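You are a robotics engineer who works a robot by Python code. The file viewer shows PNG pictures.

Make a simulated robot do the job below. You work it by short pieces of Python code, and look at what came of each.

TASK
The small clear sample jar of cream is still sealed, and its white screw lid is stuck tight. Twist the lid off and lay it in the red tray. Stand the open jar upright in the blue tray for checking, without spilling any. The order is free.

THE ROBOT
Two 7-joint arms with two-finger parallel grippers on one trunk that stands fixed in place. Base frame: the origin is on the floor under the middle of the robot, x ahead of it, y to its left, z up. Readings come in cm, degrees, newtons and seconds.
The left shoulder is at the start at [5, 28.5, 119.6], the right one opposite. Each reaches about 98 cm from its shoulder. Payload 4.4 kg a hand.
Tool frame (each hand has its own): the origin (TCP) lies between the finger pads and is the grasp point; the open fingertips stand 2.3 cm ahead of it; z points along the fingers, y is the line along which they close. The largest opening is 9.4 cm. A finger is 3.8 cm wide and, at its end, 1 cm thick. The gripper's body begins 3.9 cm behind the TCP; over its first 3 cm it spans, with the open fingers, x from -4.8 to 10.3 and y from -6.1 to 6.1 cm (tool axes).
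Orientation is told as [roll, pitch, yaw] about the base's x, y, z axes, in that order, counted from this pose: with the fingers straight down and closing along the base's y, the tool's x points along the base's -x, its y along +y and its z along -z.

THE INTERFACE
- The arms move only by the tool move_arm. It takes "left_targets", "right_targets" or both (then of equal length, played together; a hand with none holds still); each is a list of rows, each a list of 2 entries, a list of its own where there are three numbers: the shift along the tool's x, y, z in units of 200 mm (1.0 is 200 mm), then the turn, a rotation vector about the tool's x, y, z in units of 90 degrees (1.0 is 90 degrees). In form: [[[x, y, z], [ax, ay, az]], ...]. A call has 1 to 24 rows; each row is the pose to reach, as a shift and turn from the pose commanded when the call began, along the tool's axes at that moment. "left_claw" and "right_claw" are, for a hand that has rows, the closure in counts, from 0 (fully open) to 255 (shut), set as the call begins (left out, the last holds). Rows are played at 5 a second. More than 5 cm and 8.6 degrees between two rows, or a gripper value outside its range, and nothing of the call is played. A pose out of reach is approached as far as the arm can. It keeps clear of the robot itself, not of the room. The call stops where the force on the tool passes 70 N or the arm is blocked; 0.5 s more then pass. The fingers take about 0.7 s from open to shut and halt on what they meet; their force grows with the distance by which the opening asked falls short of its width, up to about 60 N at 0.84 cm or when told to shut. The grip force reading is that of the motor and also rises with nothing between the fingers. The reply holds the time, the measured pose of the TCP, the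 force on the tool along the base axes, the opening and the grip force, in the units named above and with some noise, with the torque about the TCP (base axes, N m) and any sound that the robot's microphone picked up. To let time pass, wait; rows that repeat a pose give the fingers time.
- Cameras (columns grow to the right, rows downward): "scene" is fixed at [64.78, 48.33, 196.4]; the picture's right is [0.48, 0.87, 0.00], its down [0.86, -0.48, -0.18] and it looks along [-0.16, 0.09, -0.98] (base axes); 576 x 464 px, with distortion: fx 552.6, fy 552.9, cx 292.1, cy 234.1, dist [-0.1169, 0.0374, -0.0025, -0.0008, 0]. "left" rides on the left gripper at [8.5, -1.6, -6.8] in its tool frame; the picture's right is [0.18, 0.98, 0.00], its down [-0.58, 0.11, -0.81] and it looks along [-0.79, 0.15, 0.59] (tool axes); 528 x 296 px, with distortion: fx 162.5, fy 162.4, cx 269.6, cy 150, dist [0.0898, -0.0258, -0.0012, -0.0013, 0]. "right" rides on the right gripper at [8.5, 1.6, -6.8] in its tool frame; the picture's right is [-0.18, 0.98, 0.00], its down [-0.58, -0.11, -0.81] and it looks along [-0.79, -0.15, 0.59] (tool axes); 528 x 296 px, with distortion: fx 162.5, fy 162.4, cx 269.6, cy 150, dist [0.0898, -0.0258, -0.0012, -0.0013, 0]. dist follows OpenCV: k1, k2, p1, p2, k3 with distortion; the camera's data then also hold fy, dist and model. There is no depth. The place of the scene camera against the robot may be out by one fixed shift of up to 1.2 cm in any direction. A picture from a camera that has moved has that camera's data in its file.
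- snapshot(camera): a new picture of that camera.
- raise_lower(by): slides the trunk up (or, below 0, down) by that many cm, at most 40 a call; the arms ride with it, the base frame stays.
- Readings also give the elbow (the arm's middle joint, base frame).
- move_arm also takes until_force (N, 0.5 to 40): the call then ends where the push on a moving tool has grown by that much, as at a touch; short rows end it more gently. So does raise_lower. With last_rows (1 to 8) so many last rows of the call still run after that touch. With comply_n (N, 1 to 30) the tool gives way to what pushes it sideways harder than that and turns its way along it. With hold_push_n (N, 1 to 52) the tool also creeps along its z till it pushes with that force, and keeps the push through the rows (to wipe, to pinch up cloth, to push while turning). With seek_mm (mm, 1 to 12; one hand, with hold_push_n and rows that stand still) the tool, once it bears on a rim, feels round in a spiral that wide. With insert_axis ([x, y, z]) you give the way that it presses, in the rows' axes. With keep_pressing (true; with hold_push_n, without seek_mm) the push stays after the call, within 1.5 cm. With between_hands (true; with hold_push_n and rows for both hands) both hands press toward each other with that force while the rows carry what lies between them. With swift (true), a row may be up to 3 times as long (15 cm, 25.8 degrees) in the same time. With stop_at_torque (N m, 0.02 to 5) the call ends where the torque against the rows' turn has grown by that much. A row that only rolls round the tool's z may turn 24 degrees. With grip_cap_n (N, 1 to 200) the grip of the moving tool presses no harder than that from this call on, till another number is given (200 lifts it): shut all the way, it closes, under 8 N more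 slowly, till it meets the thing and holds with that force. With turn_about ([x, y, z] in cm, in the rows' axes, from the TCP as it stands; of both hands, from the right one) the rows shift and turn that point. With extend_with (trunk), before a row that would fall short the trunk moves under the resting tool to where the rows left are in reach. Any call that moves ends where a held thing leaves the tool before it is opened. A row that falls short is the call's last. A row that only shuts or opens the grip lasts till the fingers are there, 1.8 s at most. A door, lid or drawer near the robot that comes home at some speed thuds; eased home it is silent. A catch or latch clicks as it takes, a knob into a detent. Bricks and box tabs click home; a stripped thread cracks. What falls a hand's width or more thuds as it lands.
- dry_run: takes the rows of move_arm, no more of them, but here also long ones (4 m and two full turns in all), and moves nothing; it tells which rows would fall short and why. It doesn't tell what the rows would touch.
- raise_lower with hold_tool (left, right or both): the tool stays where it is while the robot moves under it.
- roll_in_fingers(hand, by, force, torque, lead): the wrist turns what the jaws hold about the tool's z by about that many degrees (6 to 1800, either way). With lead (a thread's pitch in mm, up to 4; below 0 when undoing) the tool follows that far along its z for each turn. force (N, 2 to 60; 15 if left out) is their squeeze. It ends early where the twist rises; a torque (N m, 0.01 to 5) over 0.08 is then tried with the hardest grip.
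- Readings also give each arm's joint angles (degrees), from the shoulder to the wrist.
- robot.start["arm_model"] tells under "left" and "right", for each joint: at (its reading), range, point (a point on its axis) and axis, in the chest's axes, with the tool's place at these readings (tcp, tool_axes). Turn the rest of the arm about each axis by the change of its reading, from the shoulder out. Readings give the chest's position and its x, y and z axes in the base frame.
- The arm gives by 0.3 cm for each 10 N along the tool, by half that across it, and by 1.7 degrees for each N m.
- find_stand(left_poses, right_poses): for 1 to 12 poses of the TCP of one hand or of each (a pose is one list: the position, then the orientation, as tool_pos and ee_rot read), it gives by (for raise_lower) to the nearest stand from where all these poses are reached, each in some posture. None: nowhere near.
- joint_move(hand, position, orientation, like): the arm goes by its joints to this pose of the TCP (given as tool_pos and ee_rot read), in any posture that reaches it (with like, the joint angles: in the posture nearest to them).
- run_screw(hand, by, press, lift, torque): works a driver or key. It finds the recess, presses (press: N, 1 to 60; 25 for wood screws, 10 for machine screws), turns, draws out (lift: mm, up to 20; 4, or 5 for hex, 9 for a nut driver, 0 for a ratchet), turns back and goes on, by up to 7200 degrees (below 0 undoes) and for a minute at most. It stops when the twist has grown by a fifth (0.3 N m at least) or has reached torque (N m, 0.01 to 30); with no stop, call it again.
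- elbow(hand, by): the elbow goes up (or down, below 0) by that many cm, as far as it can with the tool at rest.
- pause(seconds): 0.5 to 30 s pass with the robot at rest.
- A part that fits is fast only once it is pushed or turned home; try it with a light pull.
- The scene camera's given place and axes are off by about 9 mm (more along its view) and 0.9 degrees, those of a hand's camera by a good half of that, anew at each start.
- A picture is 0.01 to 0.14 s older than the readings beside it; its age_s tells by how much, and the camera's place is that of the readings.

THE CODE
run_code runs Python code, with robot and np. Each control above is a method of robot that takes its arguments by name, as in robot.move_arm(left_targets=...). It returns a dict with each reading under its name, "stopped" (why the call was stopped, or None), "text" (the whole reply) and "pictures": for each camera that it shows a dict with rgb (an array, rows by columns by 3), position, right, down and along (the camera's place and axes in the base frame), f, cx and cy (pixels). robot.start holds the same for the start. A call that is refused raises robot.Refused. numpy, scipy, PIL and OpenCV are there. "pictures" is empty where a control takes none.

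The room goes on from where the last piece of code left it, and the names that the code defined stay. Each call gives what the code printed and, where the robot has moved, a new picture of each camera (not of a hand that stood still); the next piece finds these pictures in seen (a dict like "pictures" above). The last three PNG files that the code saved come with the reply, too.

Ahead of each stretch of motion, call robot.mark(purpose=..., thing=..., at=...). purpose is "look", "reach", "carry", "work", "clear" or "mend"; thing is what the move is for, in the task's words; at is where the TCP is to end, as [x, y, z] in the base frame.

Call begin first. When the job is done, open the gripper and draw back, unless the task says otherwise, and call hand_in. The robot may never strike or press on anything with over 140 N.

Request:
begin()

```text
The code runs in /workdir/runs/start0.
time_s: 0.0
left_tool_pos: [37.63, 55.68, 122.69]
left_ee_rot: [0.0, 0.0, 0.0]
left_wrist_force: [1.3, -0.5, -0.4]
left_wrist_torque: [0.03, 0.01, 0.02]
left_finger_gap: 9.41
left_gripper_force: 0.0
left_joint angles: [28.4, 109.4, -11.5, 116.3, 113.5, -98.1, 21.2]
left_elbow: [0.16, 68.13, 132.63]
right_tool_pos: [50.83, 4.86, 119.6]
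right_ee_rot: [0.0, 0.0, 0.0]
right_wrist_force: [-0.8, 0.2, 0.0]
right_wrist_torque: [0.02, -0.01, 0.0]
right_finger_gap: 9.39
right_gripper_force: 0.1
right_joint angles: [93.8, 8.6, -71.8, 93.7, -84.7, 108.4, -93.3]
right_elbow: [46.73, -32.8, 122.8]
trunk travel left (down, up): [-27.5, 28.8]
chest position: [-0.02, 0.02, 119.51]
chest axes: [[1.0, 0.0, 0.0], [0.0, 1.0, 0.0], [0.0, 0.0, 1.0]]
at 0 s; pictures: scene, right, left
```

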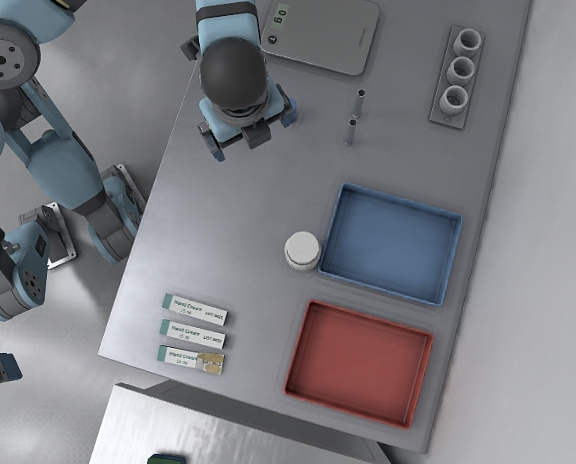

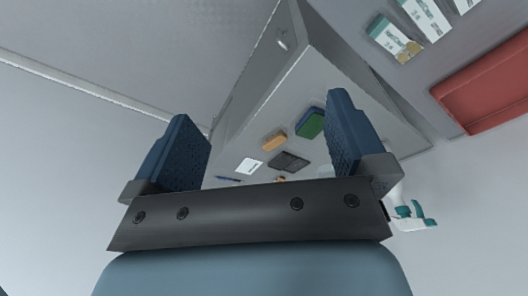

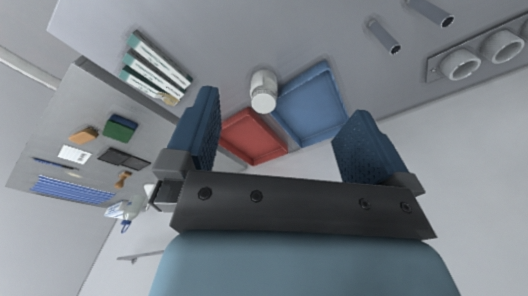

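```python
import numpy as np, cv2
from PIL import Image
s=robot.start
print({k:(v if k not in('pictures',) else None) for k,v in s.items()})
for c,p in s['pictures'].items():
    print(c,{k:v for k,v in p.items() if k!='rgb'})
def up(p,name,box=None,k=3):
    im=p['rgb'] if isinstance(p,dict) else p
    if box: im=im[box[1]:box[3],box[0]:box[2]]
    Image.fromarray(im).resize((im.shape[1]*k,im.shape[0]*k),Image.BICUBIC).save(name)
up(s['pictures']['scene'],'scene.png',k=2)
up(s['pictures']['scene'],'jar.png',(260,200,360,300),k=9)
up(s['pictures']['left'],'left.png',k=3)
```

```text
{'stopped': None, 'text': 'time_s: 0.0\nleft_tool_pos: [37.63, 55.68, 122.69]\nleft_ee_rot: [0.0, 0.0, 0.0]\nleft_wrist_force: [1.3, -0.5, -0.4]\nleft_wrist_torque: [0.03, 0.01, 0.02]\nleft_finger_gap: 9.41\nleft_gripper_force: 0.0\nleft_joint angles: [28.4, 109.4, -11.5, 116.3, 113.5, -98.1, 21.2]\nleft_elbow: [0.16, 68.13, 132.63]\nright_tool_pos: [50.83, 4.86, 119.6]\nright_ee_rot: [0.0, 0.0, 0.0]\nright_wrist_force: [-0.8, 0.2, 0.0]\nright_wrist_torque: [0.02, -0.01, 0.0]\nright_finger_gap: 9.39\nright_gripper_force: 0.1\nright_joint angles: [93.8, 8.6, -71.8, 93.7, -84.7, 108.4, -93.3]\nright_elbow: [46.73, -32.8, 122.8]\ntrunk travel left (down, up): [-27.5, 28.8]\nchest position: [-0.02, 0.02, 119.51]\nchest axes: [[1.0, 0.0, 0.0], [0.0, 1.0, 0.0], [0.0, 0.0, 1.0]]', 'time_s': 0.0, 'left_tool_pos': [37.63, 55.68, 122.69], 'left_ee_rot': [0.0, 0.0, 0.0], 'left_wrist_force': [1.3, -0.5, -0.4], 'left_wrist_torque': [0.03, 0.01, 0.02], 'left_finger_gap': 9.41, 'left_gripper_force': 0.0, 'left_joint angles': [28.4, 109.4, -11.5, 116.3, 113.5, -98.1, 21.2], 'left_elbow': [0.16, 68.13, 132.63], 'right_tool_pos': [50.83, 4.86, 119.6], 'right_ee_rot': [0.0, 0.0, 0.0], 'right_wrist_force': [-0.8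, 0.2, 0.0], 'right_wrist_torque': [0.02, -0.01, 0.0], 'right_finger_gap': 9.39, 'right_gripper_force': 0.1, 'right_joint angles': [93.8, 8.6, -71.8, 93.7, -84.7, 108.4, -93.3], 'right_elbow': [46.73, -32.8, 122.8], 'trunk travel left (down, up)': [-27.5, 28.8], 'chest position': [-0.02, 0.02, 119.51], 'chest axes': [[1.0, 0.0, 0.0], [0.0, 1.0, 0.0], [0.0, 0.0, 1.0]], 'pictures': None, 'arm_model': {'left': {'at': [28.42, 109.38, -11.53, 116.27, 113.5, -98.06, 21.2], 'range': [[-66.0, 170.0], [-23.0, 147.0], [-147.0, 147.0], [2.0, 144.0], [-164.0, 164.0], [-115.0, 115.0], [-172.0, 172.0]], 'point': [[5.0, 20.94, 0.0], [5.0, 28.5, 0.0], [3.01, 40.39, 3.68], [0.27, 68.25, 12.86], [12.65, 65.42, 15.44], [37.75, 55.68, 19.26], [37.75, 55.68, 13.76]], 'axis': [[0.0, -1.0, 0.0], [0.8795, 0.0, 0.4759], [0.1579, -0.9433, -0.2918], [0.2641, 0.3251, -0.9081], [-0.9231, 0.358, -0.1403], [-0.3616, -0.9323, 0.0002], [0.0, 0.0002, 1.0]], 'slides': [False, False, False, False, False, False, False], 'tcp': [37.75, 55.68, 3.06], 'tool_axes': [[-1.0, 0.0, 0.0], [0.0, 1.0, -0.0002], [0.0, -0.0002, -1.0]]}, 'right': {'at': [93.84, 8.55, -71.85, 93.74, -84.74, 108.38, -93.34], 'range': [[-66.0, 170.0], [-23.0, 147.0], [-147.0, 147.0], [2.0, 144.0], [-164.0, 164.0], [-115.0, 115.0], [-172.0, 172.0]], 'point': [[5.0, -20.94, 0.0], [5.0, -28.5, 0.0], [17.43, -30.37, 0.84], [46.68, -32.86, 3.43], [49.37, -20.91, 7.64], [50.88, 4.86, 16.21], [50.88, 4.86, 10.71]], 'axis': [[0.0, -1.0, 0.0], [0.0671, 0.0, -0.9977], [0.9867, -0.1487, 0.0663], [-0.1099, -0.3081, 0.945], [0.0555, 0.9474, 0.3153], [-0.9983, 0.0585, -0.0001], [0.0001, -0.0001, -1.0]], 'slides': [False, False, False, False, False, False, False], 'tcp': [50.88, 4.85, 0.01], 'tool_axes': [[-1.0, 0.0002, -0.0001], [0.0002, 1.0, -0.0001], [0.0001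, -0.0001, -1.0]]}}}
scene {'position': array([ 64.78,  48.33, 196.4 ]), 'right': array([0.4847, 0.8747, 0.    ]), 'down': array([ 0.8601, -0.4766, -0.1819]), 'along': array([-0.1591,  0.0882, -0.9833]), 'f': 552.6, 'cx': 292.1, 'cy': 234.1, 'fy': 552.9, 'dist': array([-0.1169,  0.0374, -0.0025, -0.0008,  0.    ]), 'model': 'radial', 'age_s': 0.022}
right {'position': array([ 42.51,   6.58, 126.53]), 'right': array([0.1828, 0.9832, 0.    ]), 'down': array([ 0.5806, -0.108 ,  0.8069]), 'along': array([ 0.7934, -0.1475, -0.5906]), 'f': 162.5, 'cx': 269.6, 'cy': 150.0, 'fy': 162.4, 'dist': array([ 0.0898, -0.0258, -0.0012, -0.0013,  0.    ]), 'model': 'radial', 'age_s': 0.046}
left {'position': array([ 29.11,  54.07, 129.5 ]), 'right': array([-1.836e-01,  9.830e-01, -3.000e-04]), 'down': array([0.581 , 0.1088, 0.8066]), 'along': array([ 0.7929,  0.1479, -0.5911]), 'f': 162.5, 'cx': 269.6, 'cy': 150.0, 'fy': 162.4, 'dist': array([ 0.0898, -0.0258, -0.0012, -0.0013,  0.    ]), 'model': 'radial', 'age_s': 0.022}
at 0 s; pictures: scene.png, jar.png, left.png
```

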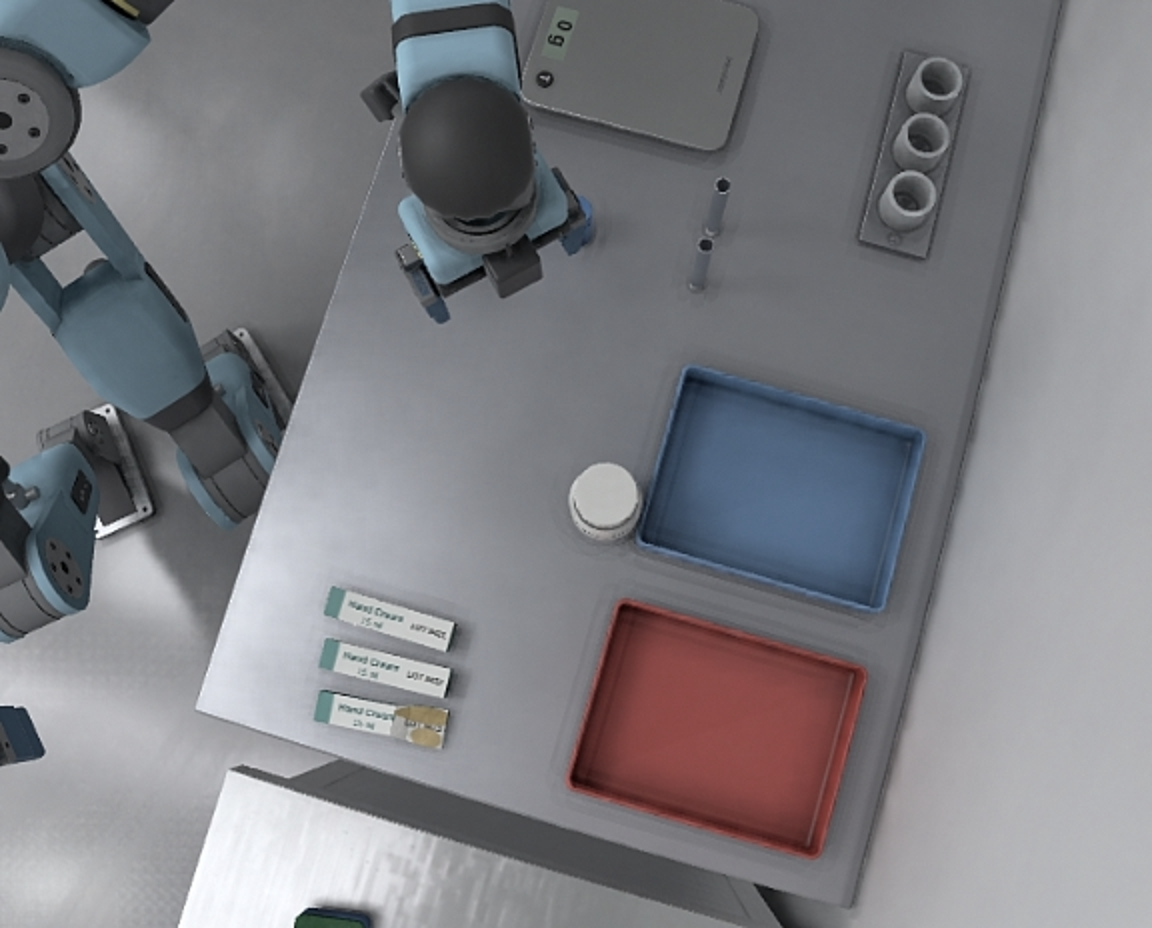

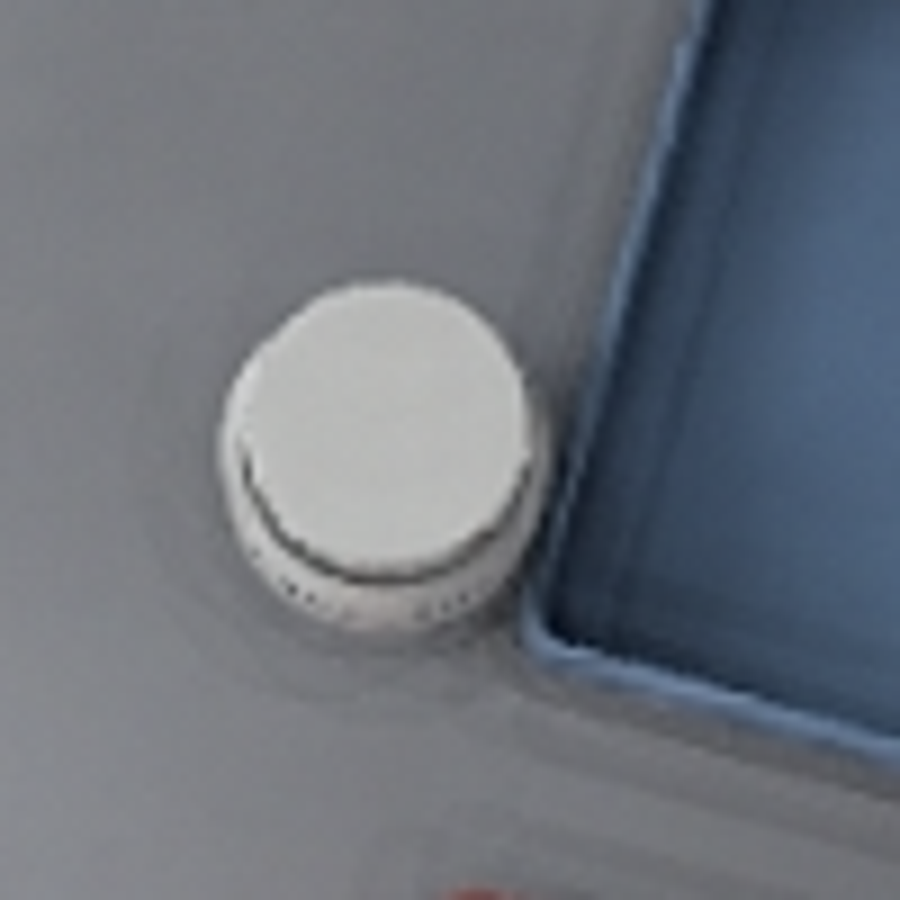

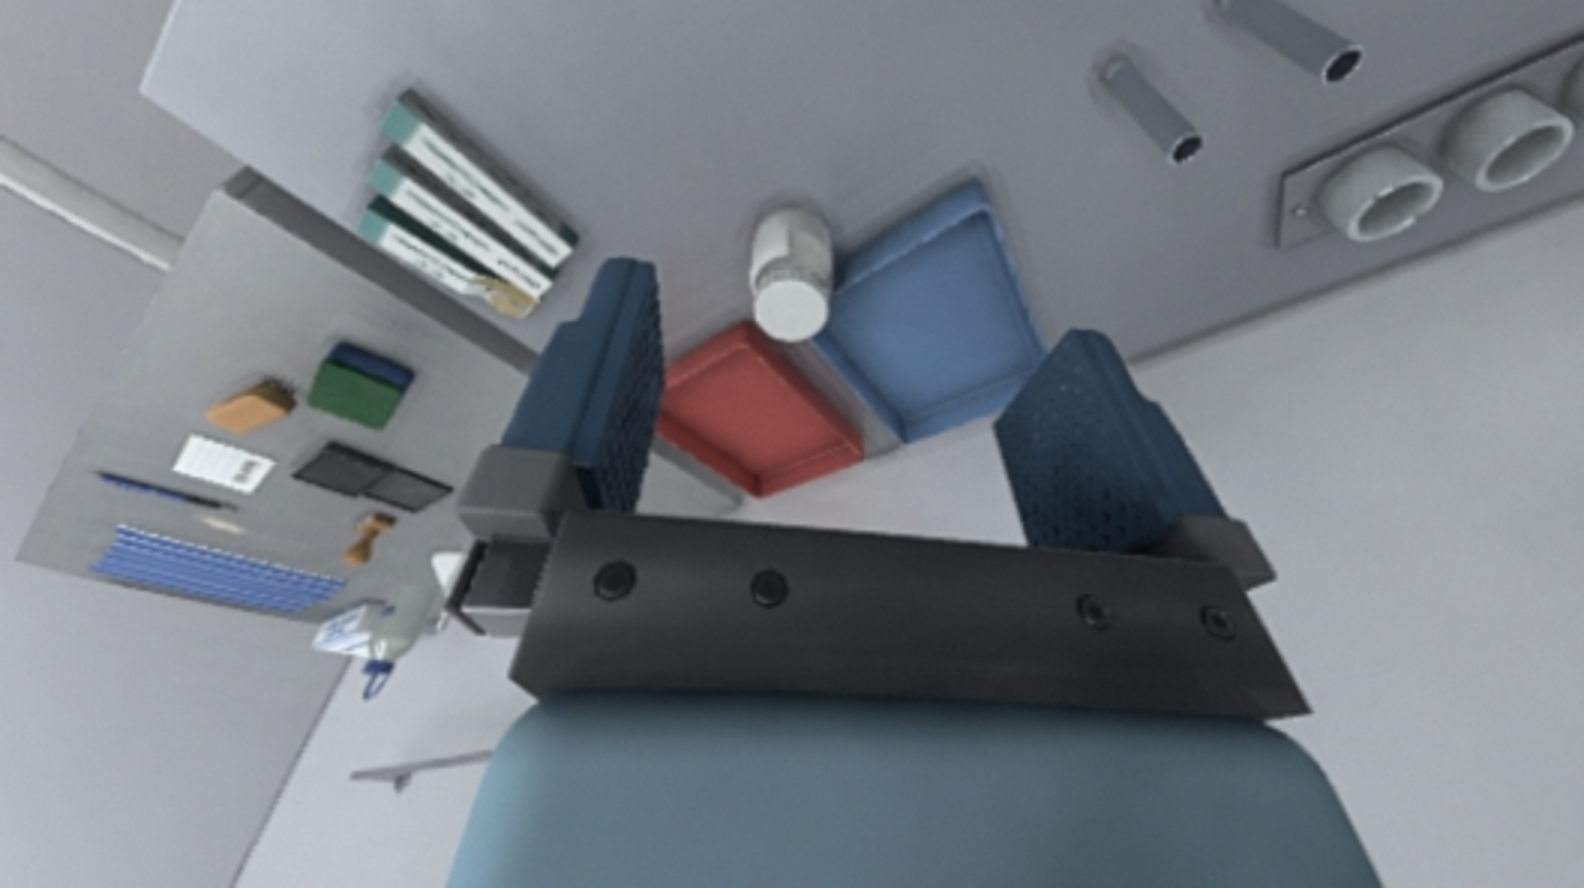

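```python
def ray(p,u,v):
    K=np.array([[p['f'],0,p['cx']],[0,p.get('fy',p['f']),p['cy']],[0,0,1.]])
    xy=cv2.undistortPointsIter(np.array([[[u,v]]],float),K,np.array(p['dist'],float),None,None,(3,100,1e-9))[0,0]
    d=xy[0]*np.array(p['right'])+xy[1]*np.array(p['down'])+np.array(p['along'])
    return np.array(p['position'],float),d/np.linalg.norm(d)
def proj(p,X):
    X=np.atleast_2d(np.array(X,float))-p['position']
    c=np.stack([X@p['right'],X@p['down'],X@p['along']],1)
    K=np.array([[p['f'],0,p['cx']],[0,p.get('fy',p['f']),p['cy']],[0,0,1.]])
    return cv2.projectPoints(c,np.zeros(3),np.zeros(3),K,np.array(p['dist'],float))[0][:,0]
def tri(*rs):
    A=np.zeros((3,3));b=np.zeros(3)
    for o,d in rs:
        M=np.eye(3)-np.outer(d,d);A+=M;b+=M@o
    X=np.linalg.solve(A,b)
    return X,[float(np.linalg.norm(np.cross(X-o,d))) for o,d in rs]
def onz(p,u,v,z):
    o,d=ray(p,u,v);return o+d*(z-o[2])/d[2]
S=s['pictures']['scene'];L=s['pictures']['left'];R=s['pictures']['right']
np.set_printoptions(precision=2,suppress=True)
def k3(x,y,k=3): return ((x+.5)/k-.5,(y+.5)/k-.5)
pairs={'lid':((260+388.5/9-.5,200+425/9-.5),k3(791,308)),
'blue_nearfar':(k3(688,368,2),k3(982,186)),
'blue_c2':(k3(883,609,2),k3(907,442)),
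'red_c1':(k3(620,601,2),k3(752,322)),
'red_c2':(k3(866,669,2),k3(863,457)),
'red_c3':(k3(818,855,2),k3(760,496)),
'table_corner':(k3(196,710,2),k3(141,91)),
'tube1top':(k3(706,245,2),k3(1186,148)),
'tube2top':(k3(723,186,2),k3(1343,65)),
'tube1bot':(k3(697,286,2),k3(1113,70)),
'ring':(k3(908,197,2),k3(1391,203)),
'screw':(k3(894,238,2),k3(1301,211)),
}
for n,(a,b) in pairs.items():
    print(n,*tri(ray(S,*a),ray(L,*b)))
up(L,'l2.png',(230,50,300,125),k=12)
up(R,'r2.png',k=3)
```

```text
lid [52.01 57.24 99.55] [0.31249747513028203, 0.3124974751302623]
blue_nearfar [44.41 70.49 92.47] [0.8155695318510887, 0.8155695318511251]
blue_c2 [73.48 74.96 93.46] [0.5492942895301566, 0.549294289530146]
red_c1 [60.55 54.38 91.38] [0.12328505983219602, 0.12328505983219462]
red_c2 [77.41 70.58 93.56] [0.6218457776689809, 0.6218457776689699]
red_c3 [89.63 58.46 93.39] [0.3514038689944251, 0.3514038689944305]
table_corner [50.35 14.23 90.88] [0.15095666188779158, 0.15095666188779686]
tube1top [ 37.15  75.95 101.47] [0.7453009746873723, 0.7453009746873559]
tube2top [ 32.93  80.44 101.15] [0.7820254093492098, 0.7820254093492063]
tube1bot [37.22 76.07 90.57] [0.8018644293927277, 0.8018644293927217]
ring [40.29 98.93 93.55] [0.8102923472108294, 0.8102923472108338]
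screw [42.77 96.4  90.8 ] [0.9407294789195227, 0.9407294789195395]
at 0 s; pictures: l2.png, r2.png
```

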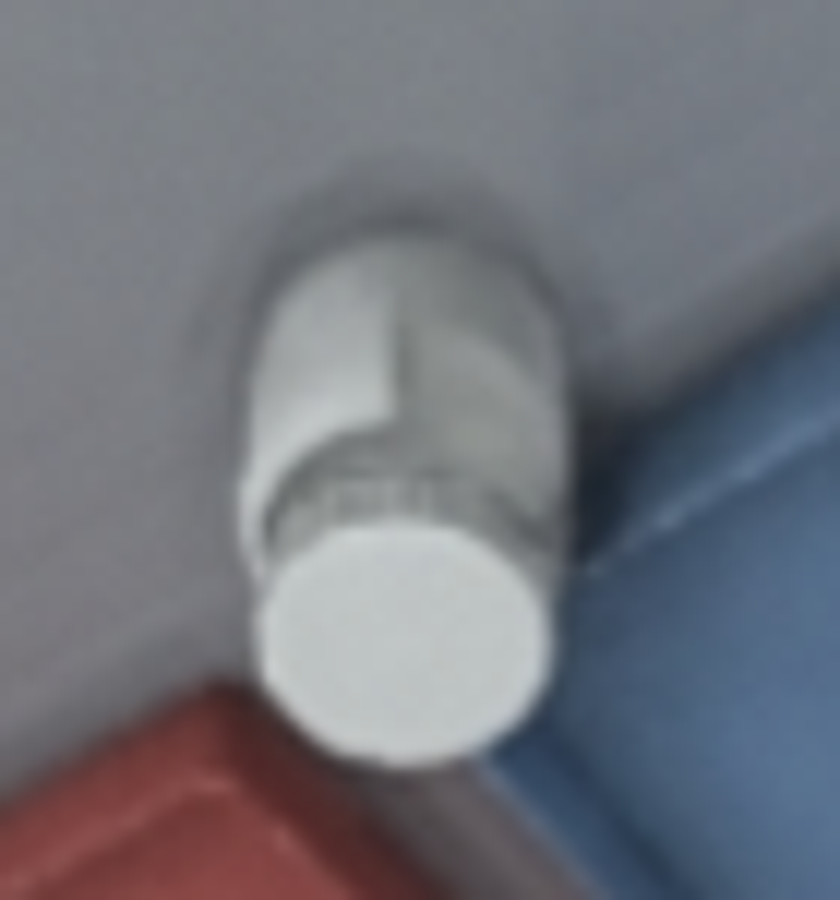

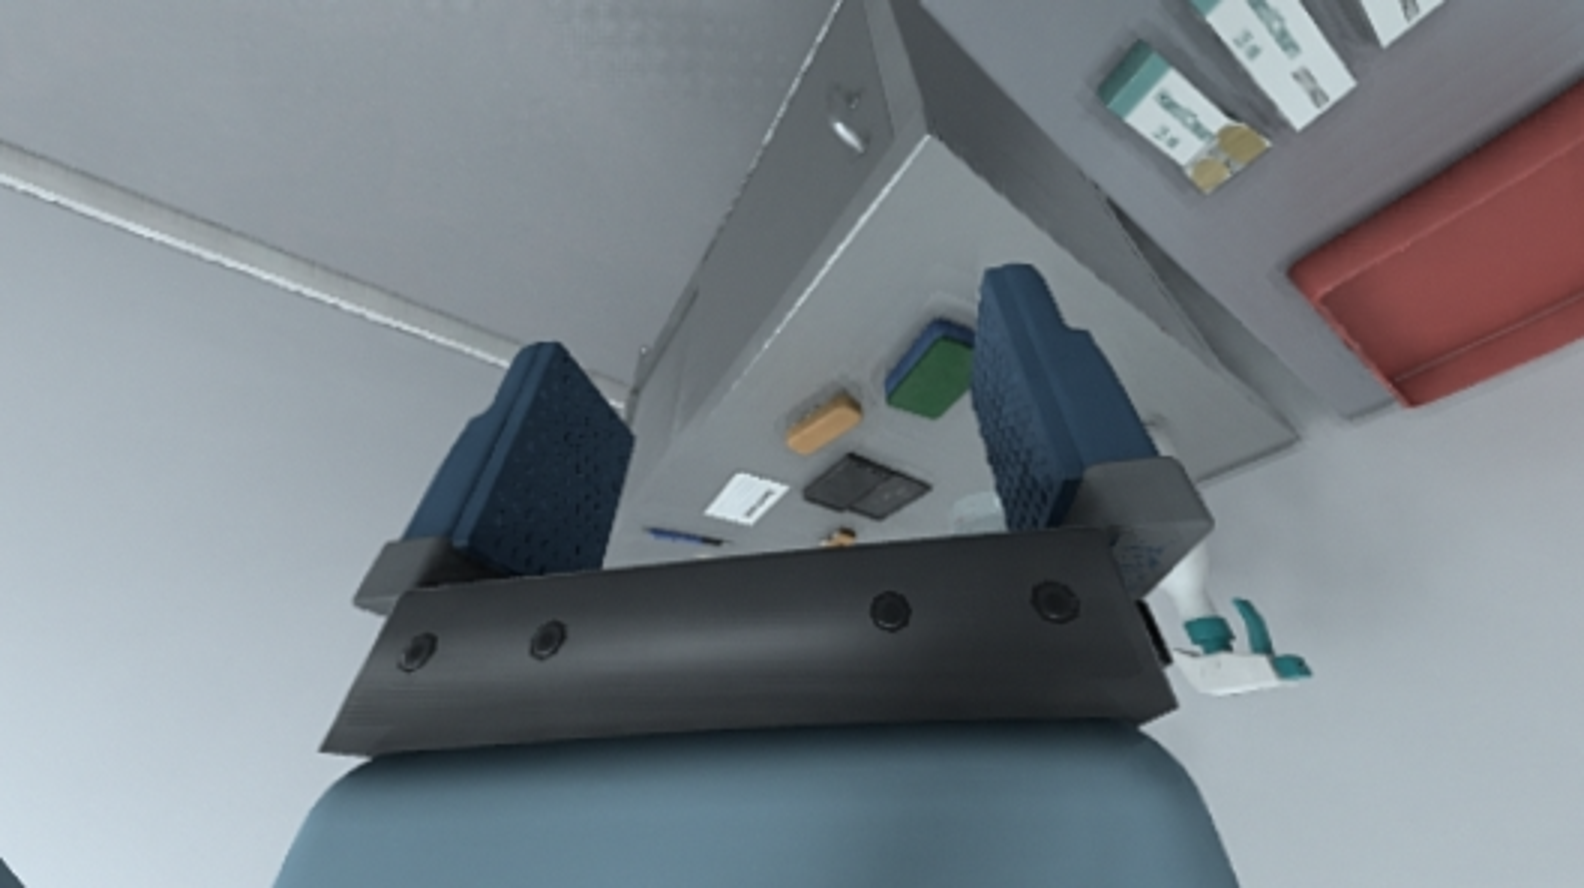

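```python
def avg(cam,n=6):
    ps=[robot.snapshot(camera=cam) for _ in range(n)]
    ps=[p['pictures'][cam] if 'pictures' in p else p for p in ps]
    q=dict(ps[-1]);q['rgb']=np.mean([p['rgb'].astype(float) for p in ps],0).round().astype(np.uint8);return q
S=avg('scene');L=avg('left')
def topdown(p,z,x0,x1,y0,y1,k=10,name='top.png',grid=10):
    xs=np.arange(x1,x0,-1/k);ys=np.arange(y1,y0,-1/k)
    X,Y=np.meshgrid(xs,ys,indexing='ij')
    uv=proj(p,np.stack([X.ravel(),Y.ravel(),np.full(X.size,z)],1)).reshape(*X.shape,2).astype(np.float32)
    im=cv2.remap(p['rgb'],uv[...,0],uv[...,1],cv2.INTER_CUBIC)
    for x in range(int(np.ceil(x0/grid))*grid,int(x1),grid):
        r=int((x1-x)*k);cv2.line(im,(0,r),(im.shape[1],r),(255,255,0),1);cv2.putText(im,'x%d'%x,(2,r-2),0,.45,(255,255,0))
    for y in range(int(np.ceil(y0/grid))*grid,int(y1),grid):
        c=int((y1-y)*k);cv2.line(im,(c,0),(c,im.shape[0]),(255,255,0),1);cv2.putText(im,'y%d'%y,(c+2,12),0,.45,(255,255,0))
    Image.fromarray(im).save(name)
topdown(S,90.6,-5,105,-5,115,k=9)
up(L,'l2.png',(230,50,300,125),k=12)
up(S,'jar.png',(270,220,340,290),k=12)
```

```text
at 0 s; pictures: top.png, l2.png, jar.png
```

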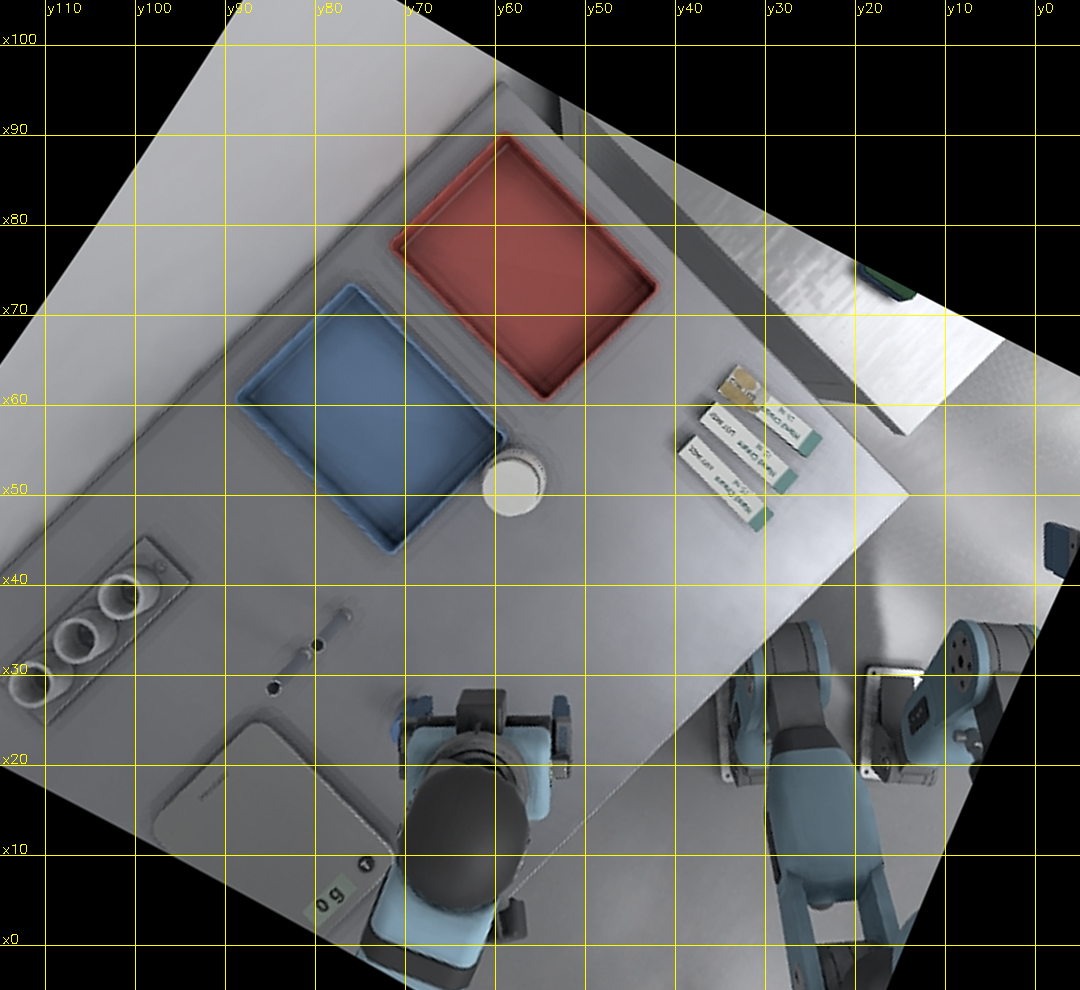

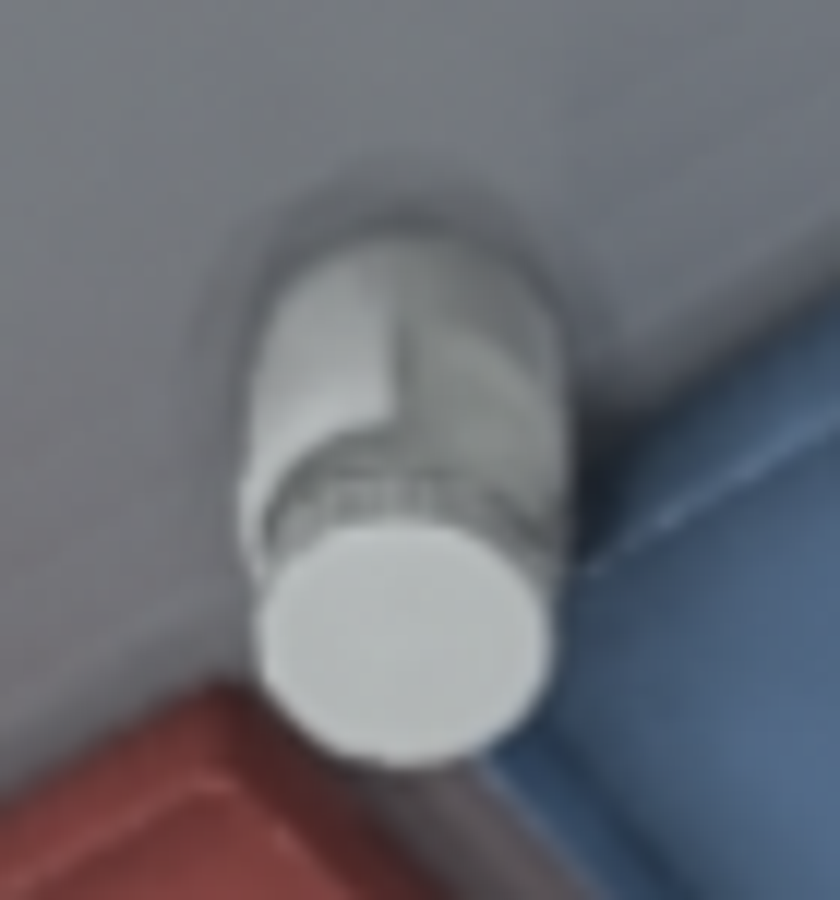

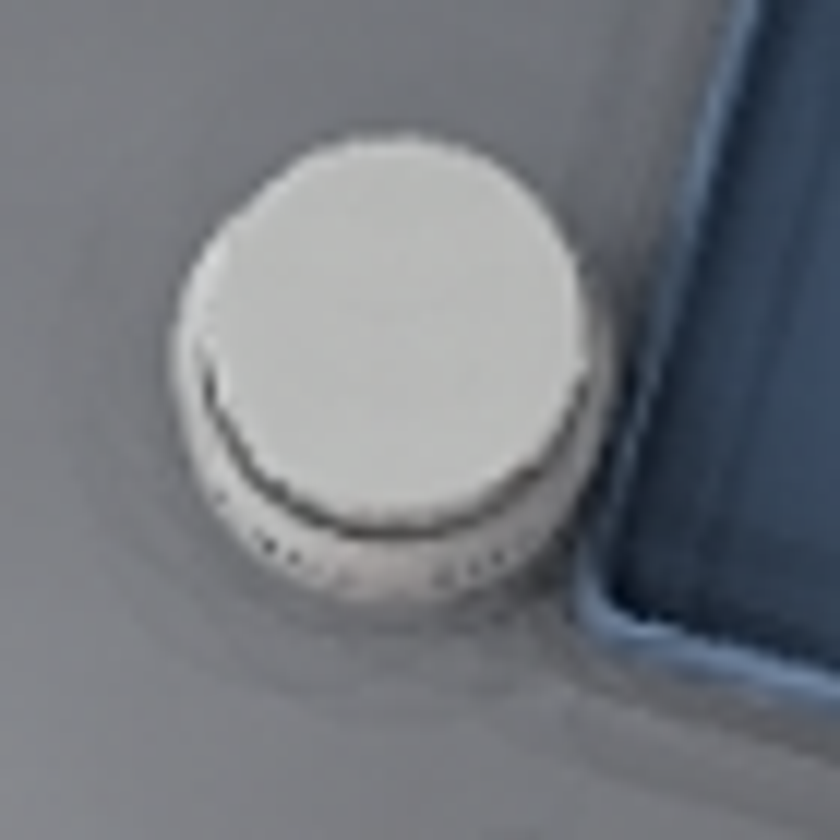

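```python
from scipy.spatial.transform import Rotation as Rot, Slerp
from scipy.optimize import least_squares
print('cab corner',tri(ray(S,*k3(232,768,2)),ray(R,*k3(930,133))), tri(ray(S,*k3(232,768,2)),ray(L,*k3(222,187))))
print('red',tri(ray(S,*k3(570,782,2)),ray(R,*k3(1290,270))))
def circ(c,r,z,n=90):
    t=np.linspace(0,2*np.pi,n);return np.stack([c[0]+r*np.cos(t),c[1]+r*np.sin(t),np.full(n,z)],1)
def overlay(p,curves,box,k,name):
    im=p['rgb'][box[1]:box[3],box[0]:box[2]]
    im=np.array(Image.fromarray(im).resize((im.shape[1]*k,im.shape[0]*k),Image.BICUBIC))
    cols=[(255,0,0),(0,255,0),(0,128,255),(255,255,0),(255,0,255),(0,255,255)]
    for i,c in enumerate(curves):
        uv=(proj(p,c)-box[:2]+.5)*k-.5
        for q in uv: cv2.circle(im,(int(round(q[0])),int(round(q[1]))),1,cols[i%6],-1)
    Image.fromarray(im).save(name)
c=(52.0,57.0)
overlay(L,[circ(c,2.8,99.55),circ(c,2.8,97.9),circ(c,3.3,96.9),circ(c,3.3,90.6)],(230,50,300,125),12,'a.png')
R0=np.diag([-1.,1,-1])
def Rm(rpy): return Rot.from_euler('xyz',rpy,degrees=True).as_matrix()@R0
def rpy(M): return Rot.from_matrix(M@R0.T).as_euler('xyz',degrees=True)
cmd={h:(np.array(s[h+'_tool_pos']),Rm(s[h+'_ee_rot'])) for h in('left','right')}
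def rows_of(h,poses,base=None):
    p0,M0=base or cmd[h]
    return [[(M0.T@(np.array(p)-p0)/20).tolist(),(Rot.from_matrix(M0.T@M).as_rotvec(degrees=True)/90).tolist()] for p,M in poses]
W=np.array([45,38.,107])
for a in (55,70):
    z=np.array([np.cos(np.radians(a)),np.sin(np.radians(a)),0])
    r=robot.dry_run(right_targets=rows_of('right',[(W-12*z,Rm([0,-90,a])),(W,Rm([0,-90,a]))]))
    print(a,r['text'] if isinstance(r,dict) else r)
for yaw in (-120,-150,-175):
    ps=[([45,56.5,115],Rm([0,0,yaw/2])),([52,57,108],Rm([0,0,yaw])),([52,57,100],Rm([0,0,yaw])),([45,38,114],Rm([0,0,yaw]))]+[([45,38,114],Rm([0,0,yaw+d])) for d in range(30,361,30)]
    r=robot.dry_run(left_targets=rows_of('left',ps))
    print(yaw,r['text'] if isinstance(r,dict) else r)
print(r.keys())
```

```text
cab corner (array([57.56, 12.95, 88.89]), [1.5078433443293722, 1.5078433443293633]) (array([56.77, 14.74, 90.56]), [0.09266443926586347, 0.0926644392658477])
red (array([74.  , 41.42, 89.35]), [1.0953770457941432, 1.0953770457941578])
55 right hand would fall short: row 1, 2 (row 1: joint 5 at its end (1 is at the shoulder); short by 5.6 cm and 19.0 degrees; another posture of the arm reaches the last pose; with extend_with the robot looks for a place from which the rows are in reach)
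70 right hand would fall short: row 1, 2 (row 1: joint 5 at its end (1 is at the shoulder); short by 5.4 cm and 22.0 degrees; another posture of the arm reaches the last pose; with extend_with the robot looks for a place from which the rows are in reach)
-120 left hand would fall short: row 13, 14, 15 (row 13: joint 2, 7 at its end (1 is at the shoulder); short by 0.1 cm and 4.0 degrees; another posture of the arm reaches the last pose; with extend_with the robot looks for a place from which the rows are in reach)
-150 left hand would fall short: row 14, 15, 16 (row 14: joint 2, 7 at its end (1 is at the shoulder); short by 0.1 cm and 4.0 degrees; another posture of the arm reaches the last pose; with extend_with the robot looks for a place from which the rows are in reach)
-175 left hand would fall short: row 15 (row 15: joint 2, 7 at its end (1 is at the shoulder); short by 0.3 cm and 8.0 degrees; another posture of the arm reaches the last pose; with extend_with the robot looks for a place from which the rows are in reach)
dict_keys(['stopped', 'text', 'left hand would fall short', 'pictures'])
at 0 s; pictures: scene, a.png
```

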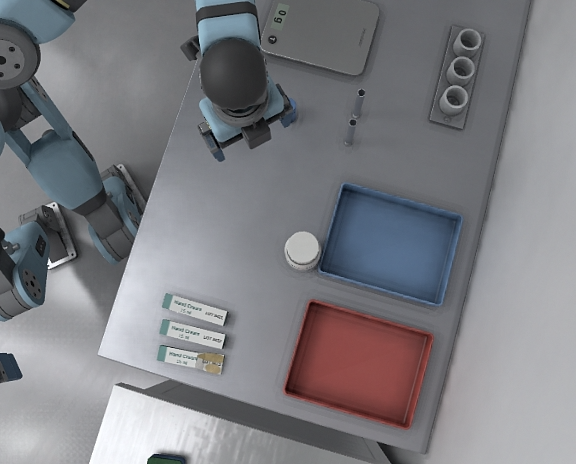

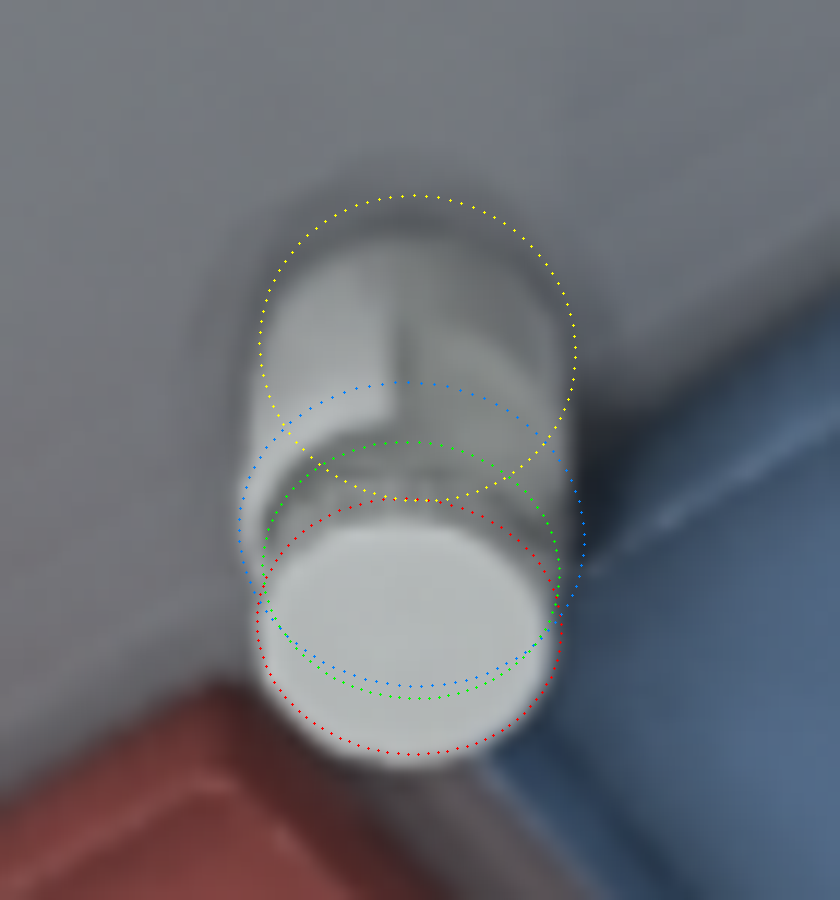

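```python
AM=s['arm_model']
def fk(h,q,chest=np.array([0,0,119.55]),full=False):
    m=AM[h];Rr=np.eye(3);t=np.zeros(3);pts=[]
    for i in range(7):
        a=np.array(m['axis'][i]);p=np.array(m['point'][i])
        pts.append(Rr@p+t+chest)
        Ri=Rot.from_rotvec(a/np.linalg.norm(a)*np.radians(q[i]-m['at'][i])).as_matrix()
        t=t+Rr@(p-Ri@p);Rr=Rr@Ri
    P=Rr@np.array(m['tcp'])+t+chest;M=Rr@np.array(m['tool_axes']).T
    return (P,M,pts) if full else (P,M)
def ik(h,p,M,q0,chest=np.array([0,0,119.55]),w=0.002,lim=True):
    rg=np.array(AM[h]['range'])
    def f(q):
        P,Q=fk(h,q,chest);return np.r_[P-p,Rot.from_matrix(Q@M.T).as_rotvec(degrees=True)*.3,w*(q-q0)]
    r=least_squares(f,np.clip(q0,rg[:,0]+.1,rg[:,1]-.1),bounds=(rg[:,0],rg[:,1]) if lim else (-np.inf,np.inf))
    return r.x,np.linalg.norm(r.fun[:6])
def interp(A,B,n):
    sl=Slerp([0,1],Rot.from_matrix([A[1],B[1]]))
    return [(A[0]+(np.array(B[0])-A[0])*t,sl(t).as_matrix()) for t in np.arange(1,n+1)/n]
def follow(h,poses,q0,chest=np.array([0,0,119.55])):
    q=np.array(q0,float);worst=0
    for p,M in poses:
        q,e=ik(h,np.array(p,float),M,q,chest);worst=max(worst,e)
    return q,worst
qR=np.array(s['right_joint angles']);qL=np.array(s['left_joint angles'])
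for W in ([45,38,107],[48,36,108],[42,36,108]):
  W=np.array(W,float)
  for a in (60,75,90,105):
    z=np.array([np.cos(np.radians(a)),np.sin(np.radians(a)),0])
    A=(W-12*z,Rm([0,-90,a]));B=(W,Rm([0,-90,a]))
    q,e=follow('right',interp(cmd['right'],A,12)+interp(A,B,3),qR)
    r=robot.dry_run(right_targets=rows_of('right',[A,B]))
    print(W,a,q.round(),round(e,2),fk('right',q,full=True)[2][3],r['text'][:130])
```

```text
[ 45.  38. 107.] 60 [ 106.  -23. -111.   86. -164.   45.  -71.] 5.46 [ 41.69 -10.37 129.19] right hand would fall short: row 1, 2 (row 1: joint 5 at its end (1 is at the shoulder); short by 6.4 cm and 23.0 degrees; another
[ 45.  38. 107.] 75 [  52.  -15.  -73.   84. -164.   22. -150.] 0.0 [ 36.9  -15.75  95.31] every row is in reach
[ 45.  38. 107.] 90 [  72.  -11.  -89.   80. -145.    2. -144.] 0.0 [ 43.72 -18.23 106.78] every row is in reach
[ 45.  38. 107.] 105 [  96.  -18. -116.   72. -116.  -31. -143.] 0.66 [ 44.37 -14.1  122.87] every row is in reach
[ 48.  36. 108.] 60 [  37.  -21.  -57.   86. -164.   32. -172.] 2.4 [ 29.11 -11.89  89.37] right hand would fall short: row 1, 2 (row 1: joint 5 at its end (1 is at the shoulder); short by 5.5 cm and 23.0 degrees; another
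[ 48.  36. 108.] 75 [  59.  -11.  -76.   84. -164.   19. -142.] 0.0 [ 40.18 -18.46  98.83] every row is in reach
[ 48.  36. 108.] 90 [  77.   -9.  -92.   79. -135.   -3. -148.] 0.0 [ 45.08 -20.09 110.01] every row is in reach
[ 48.  36. 108.] 105 [  98.  -16. -117.   72. -119.  -34. -139.] 1.43 [ 44.73 -15.53 124.16] every row is in reach
[ 42.  36. 108.] 60 [ 112.  -23. -112.   93. -164.   51.  -64.] 5.06 [ 40.54 -10.38 132.85] right hand would fall short: row 1, 2 (row 1: joint 5 at its end (1 is at the shoulder); short by 6.1 cm and 23.0 degrees; another
[ 42.  36. 108.] 75 [  47.  -14.  -71.   92. -164.   28. -154.] 0.0 [ 34.94 -16.49  92.58] every row is in reach
[ 42.  36. 108.] 90 [  69.   -9.  -86.   88. -150.    8. -142.] 0.0 [ 43.38 -20.08 104.59] every row is in reach
[ 42.  36. 108.] 105 [  94.  -13. -110.   81. -116.  -24. -149.] 0.02 [ 45.47 -17.29 121.65] every row is in reach
at 0 s; pictures: scene
```

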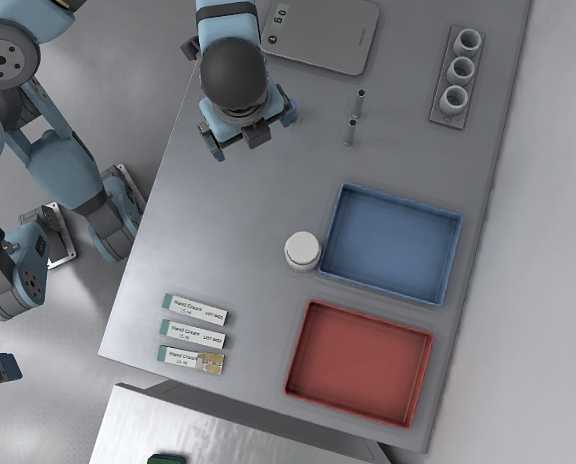

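```python
for W in ([45,38,107],[46,38,112]):
  W=np.array(W,float)
  for a in (50,65,80,100,110):
    z=np.array([np.cos(np.radians(a)),np.sin(np.radians(a)),0])
    for q0 in ([60,-10,-70,85,-100,30,-170],[60,-10,-70,85,0,-30,60],[95,-5,-100,85,-70,-30,-170],[95,-5,-100,85,100,30,20]):
        q,e=ik('right',W,Rm([0,-90,a]),np.array(q0,float),w=0.003)
        if e<.1: print(W,a,q.round(),fk('right',q,full=True)[2][3])
for yaw in (-150,-175,-190):
    P=[cmd['left'],(np.array([45,56.5,115.]),Rm([0,0,yaw/2])),(np.array([52,57,108.]),Rm([0,0,yaw])),(np.array([52,57,100.]),Rm([0,0,yaw])),(np.array([45,38,114.]),Rm([0,0,yaw]))]
    q=qL
    for A,B in zip(P,P[1:]):
        q,e=follow('left',interp(A,B,6),q);print(yaw,B[0],q.round(),round(e,2),fk('left',q,full=True)[2][3])
for n,p in (('red',[72,55,93]),('blue',[56,71,99])):
    q,e=ik('left',np.array(p,float),Rm([0,0,0]),qL);print(n,q.round(),e,fk('left',q,full=True)[2][3])
```

```text
[ 45.  38. 107.] 50 [ 50. -20. -77.  86. -22. -47.  63.] [ 35.21 -12.61  95.  ]
[ 45.  38. 107.] 50 [ 75. -18. -96.  86. 164.  55. -87.] [ 42.86 -13.53 109.03]
[ 45.  38. 107.] 65 [ 55. -15. -78.  86.  -8. -31.  57.] [ 37.93 -15.43  96.91]
[ 45.  38. 107.] 65 [ 105.  -23. -119.   86.  161.   46.  -41.] [ 42.01 -10.48 128.13]
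[ 45.  38. 107.] 80 [  50.  -15.  -70.   83. -144.   20. -172.] [ 36.14 -15.5   94.46]
[ 45.  38. 107.] 80 [ 65. -12. -84.  83.   5. -14.  59.] [ 42.   -17.77 102.7 ]
[ 45.  38. 107.] 80 [  52.  -15.  -71.   83. -145.   20. -168.] [ 36.84 -15.84  95.17]
[ 45.  38. 107.] 80 [ 106.  -22. -123.   83.  136.   37.  -18.] [ 42.17 -11.34 129.12]
[ 45.  38. 107.] 100 [  88.  -14. -106.   75. -123.  -19. -146.] [ 45.25 -16.48 117.66]
[ 45.  38. 107.] 100 [ 41. -23. -53.  75.  82. -44. -51.] [ 30.64 -10.62  91.43]
[ 45.  38. 107.] 100 [ 101.  -20. -121.   75.  -95.  -33. -157.] [ 43.43 -12.8  126.25]
[ 45.  38. 107.] 100 [  99.  -18. -119.   75.   81.   30.   24.] [ 43.94 -13.57 124.91]
[ 45.  38. 107.] 110 [  93.  -17. -113.   69. -133.  -33. -131.] [ 44.57 -14.34 120.82]
[ 45.  38. 107.] 110 [ 78. -14. -94.  69.  -1.  26.  79.] [ 44.38 -16.61 110.83]
[ 45.  38. 107.] 110 [ 104.  -23. -127.   69. -107.  -44. -141.] [ 42.21 -10.61 127.5 ]
[ 45.  38. 107.] 110 [ 103.  -23. -126.   69.   72.   43.   40.] [ 42.36 -10.81 127.24]
[ 46.  38. 112.] 50 [ 56. -20. -75.  86. -16. -49.  61.] [ 37.32 -12.    98.31]
[ 46.  38. 112.] 50 [  58.  -20.  -77.   86.  164.   50. -116.] [ 38.2  -12.34  99.43]
[ 46.  38. 112.] 65 [ 61. -16. -76.  86.  -2. -34.  57.] [ 40.17 -15.11 100.79]
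[ 46.  38. 112.] 65 [ 113.  -23. -119.   86.  164.   44.  -36.] [ 40.36 -10.48 133.45]
[ 46.  38. 112.] 80 [  54.  -17.  -67.   84. -141.   24. -172.] [ 37.58 -14.62  96.89]
[ 46.  38. 112.] 80 [ 72. -12. -84.  84.  11. -16.  60.] [ 43.73 -17.71 107.24]
[ 46.  38. 112.] 80 [  58.  -15.  -71.   84. -145.   21. -162.] [ 39.48 -15.71  99.17]
[ 46.  38. 112.] 80 [ 112.  -21. -121.   84.  137.   35.  -14.] [ 41.12 -11.86 133.2 ]
[ 46.  38. 112.] 100 [  94.  -14. -105.   75. -123.  -19. -141.] [ 45.27 -16.61 121.84]
[ 46.  38. 112.] 100 [ 47. -23. -53.  75.  83. -43. -45.] [ 33.63 -10.62  94.48]
[ 46.  38. 112.] 100 [ 107.  -19. -120.   75.  -96.  -32. -151.] [ 42.77 -13.23 129.97]
[ 46.  38. 112.] 100 [ 105.  -18. -117.   75.   81.   30.   29.] [ 43.37 -13.95 128.7 ]
[ 46.  38. 112.] 110 [  98.  -17. -111.   70. -132.  -33. -126.] [ 44.4  -14.63 124.41]
[ 46.  38. 112.] 110 [ 83. -14. -93.  70.   0.  27.  83.] [ 45.03 -16.67 114.47]
[ 46.  38. 112.] 110 [ 110.  -23. -127.   70. -105.  -45. -136.] [ 41.12 -10.61 131.52]
[ 46.  38. 112.] 110 [ 109.  -22. -124.   70.   72.   43.   44.] [ 41.72 -11.28 130.66]
-150 [ 45.   56.5 115. ] [ -1. 103.   8. 110. 105. -92. -53.] 0.0 [  7.12  69.35 129.27]
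-150 [ 52.  57. 108.] [ -29.  111.   21.  101.  106.  -77. -132.] 0.0 [ 14.22  67.47 132.38]
-150 [ 52.  57. 100.] [ -38.  111.   20.  101.  103.  -68. -131.] 0.0 [ 16.22  67.4  130.88]
-150 [ 45.  38. 114.] [ -24.  121.   29.  123.  114.  -76. -106.] 0.0 [ 15.9   63.95 139.36]
-175 [ 45.   56.5 115. ] [ -1. 103.   9. 110. 104. -92. -66.] 0.0 [  7.15  69.41 129.  ]
-175 [ 52.  57. 108.] [ -29.  111.   22.  101.  106.  -78. -157.] 0.0 [ 14.19  67.56 132.1 ]
-175 [ 52.  57. 100.] [ -38.  111.   21.  101.  103.  -68. -156.] 0.0 [ 16.15  67.49 130.64]
-175 [ 45.  38. 114.] [ -25.  121.   29.  123.  114.  -76. -130.] 0.0 [ 15.95  64.11 139.04]
-190 [ 45.   56.5 115. ] [ -1. 102.   9. 110. 104. -93. -73.] 0.0 [  7.17  69.45 128.85]
-190 [ 52.  57. 108.] [ -30.  110.   22.  101.  106.  -78. -172.] 0.0 [ 14.17  67.62 131.94]
-190 [ 52.  57. 100.] [ -39.  111.   21.  101.  103.  -68. -171.] 0.0 [ 16.11  67.54 130.5 ]
-190 [ 45.  38. 114.] [ -25.  120.   30.  123.  114.  -76. -145.] 0.0 [ 15.98  64.2  138.87]
red [ 61.  46. -50.  61.  64. -96.   6.] 0.0019285899143091853 [ 32.16  57.65 106.12]
blue [ 44.  71. -34.  77.  74. -98.  -2.] 0.0014715181003296782 [ 16.41  67.84 110.06]
at 0 s; pictures: none, as the robot has not moved
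```

```python
views=[('L0',L,np.array(s['left_tool_pos']),Rm(s['left_ee_rot']))]
def prof(n,ramp=3):
    w=np.ones(n)
    ramp=min(ramp,n//2)
    for i in range(ramp): w[i]=w[n-1-i]=(i+1)/(ramp+1)
    return np.cumsum(w)/w.sum()
def show(r,hs=('left','right')):
    print('t',r['time_s'],'stopped',r['stopped'])
    for h in hs:
        print(h,r[h+'_tool_pos'],r[h+'_ee_rot'],'F',r[h+'_wrist_force'],'T',r[h+'_wrist_torque'],'gap',r[h+'_finger_gap'],'grip',r[h+'_gripper_force'],'q',r[h+'_joint angles'])
    extra=[l for l in r['text'].split('\n') if not l.startswith(('left_','right_','time_s','chest axes','trunk'))]
    print(extra)
def go(left=None,right=None,**kw):
    a={}
    if left is not None: a['left_targets']=rows_of('left',left)
    if right is not None: a['right_targets']=rows_of('right',right)
    r=robot.move_arm(**a,**kw)
    for h,ps in(('left',left),('right',right)):
        if ps is not None:
            cmd[h]=(np.array(ps[-1][0],float),ps[-1][1]) if not r['stopped'] else (np.array(r[h+'_tool_pos']),Rm(r[h+'_ee_rot']))
    return r
p0=cmd['left'][0];p1=np.array([52.1,57.1,107.])
ps=[]
for t in prof(24):
    p=p0+(p1-p0)*np.array([np.sin(t*np.pi/2),np.sin(t*np.pi/2),t]);ps.append((p,Rm([0,0,-170*t])))
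print(robot.dry_run(left_targets=rows_of('left',ps))['text'])
robot.mark(purpose='reach',thing='white screw lid of the sample jar',at=p1.tolist())
r=go(left=ps,left_claw=0);show(r)
L1=avg('left');views.append(('L1',L1,np.array(r['left_tool_pos']),Rm(r['left_ee_rot'])))
up(L1,'l1.png',k=3)
```

```text
every row is in reach
t 5.3 stopped None
left [52.21, 57.08, 106.85] [-0.1, -0.1, -169.9] F [-0.5, -0.2, 0.4] T [0.02, -0.01, 0.0] gap 9.41 grip 0.0 q [-32.1, 109.6, 23.8, 100.9, 104.7, -77.7, -151.4]
right [50.84, 4.86, 119.6] [0.0, 0.0, 0.0] F [0.0, 0.2, -0.4] T [0.0, 0.0, 0.02] gap 9.39 grip 0.0 q [93.8, 8.6, -71.9, 93.7, -84.7, 108.4, -93.3]
["left joints allow a turn about the tool's z of: [20.0, -350.0]", 'chest position: [-0.02, 0.02, 119.51]']
at 5 s; pictures: scene, left, l1.png
```

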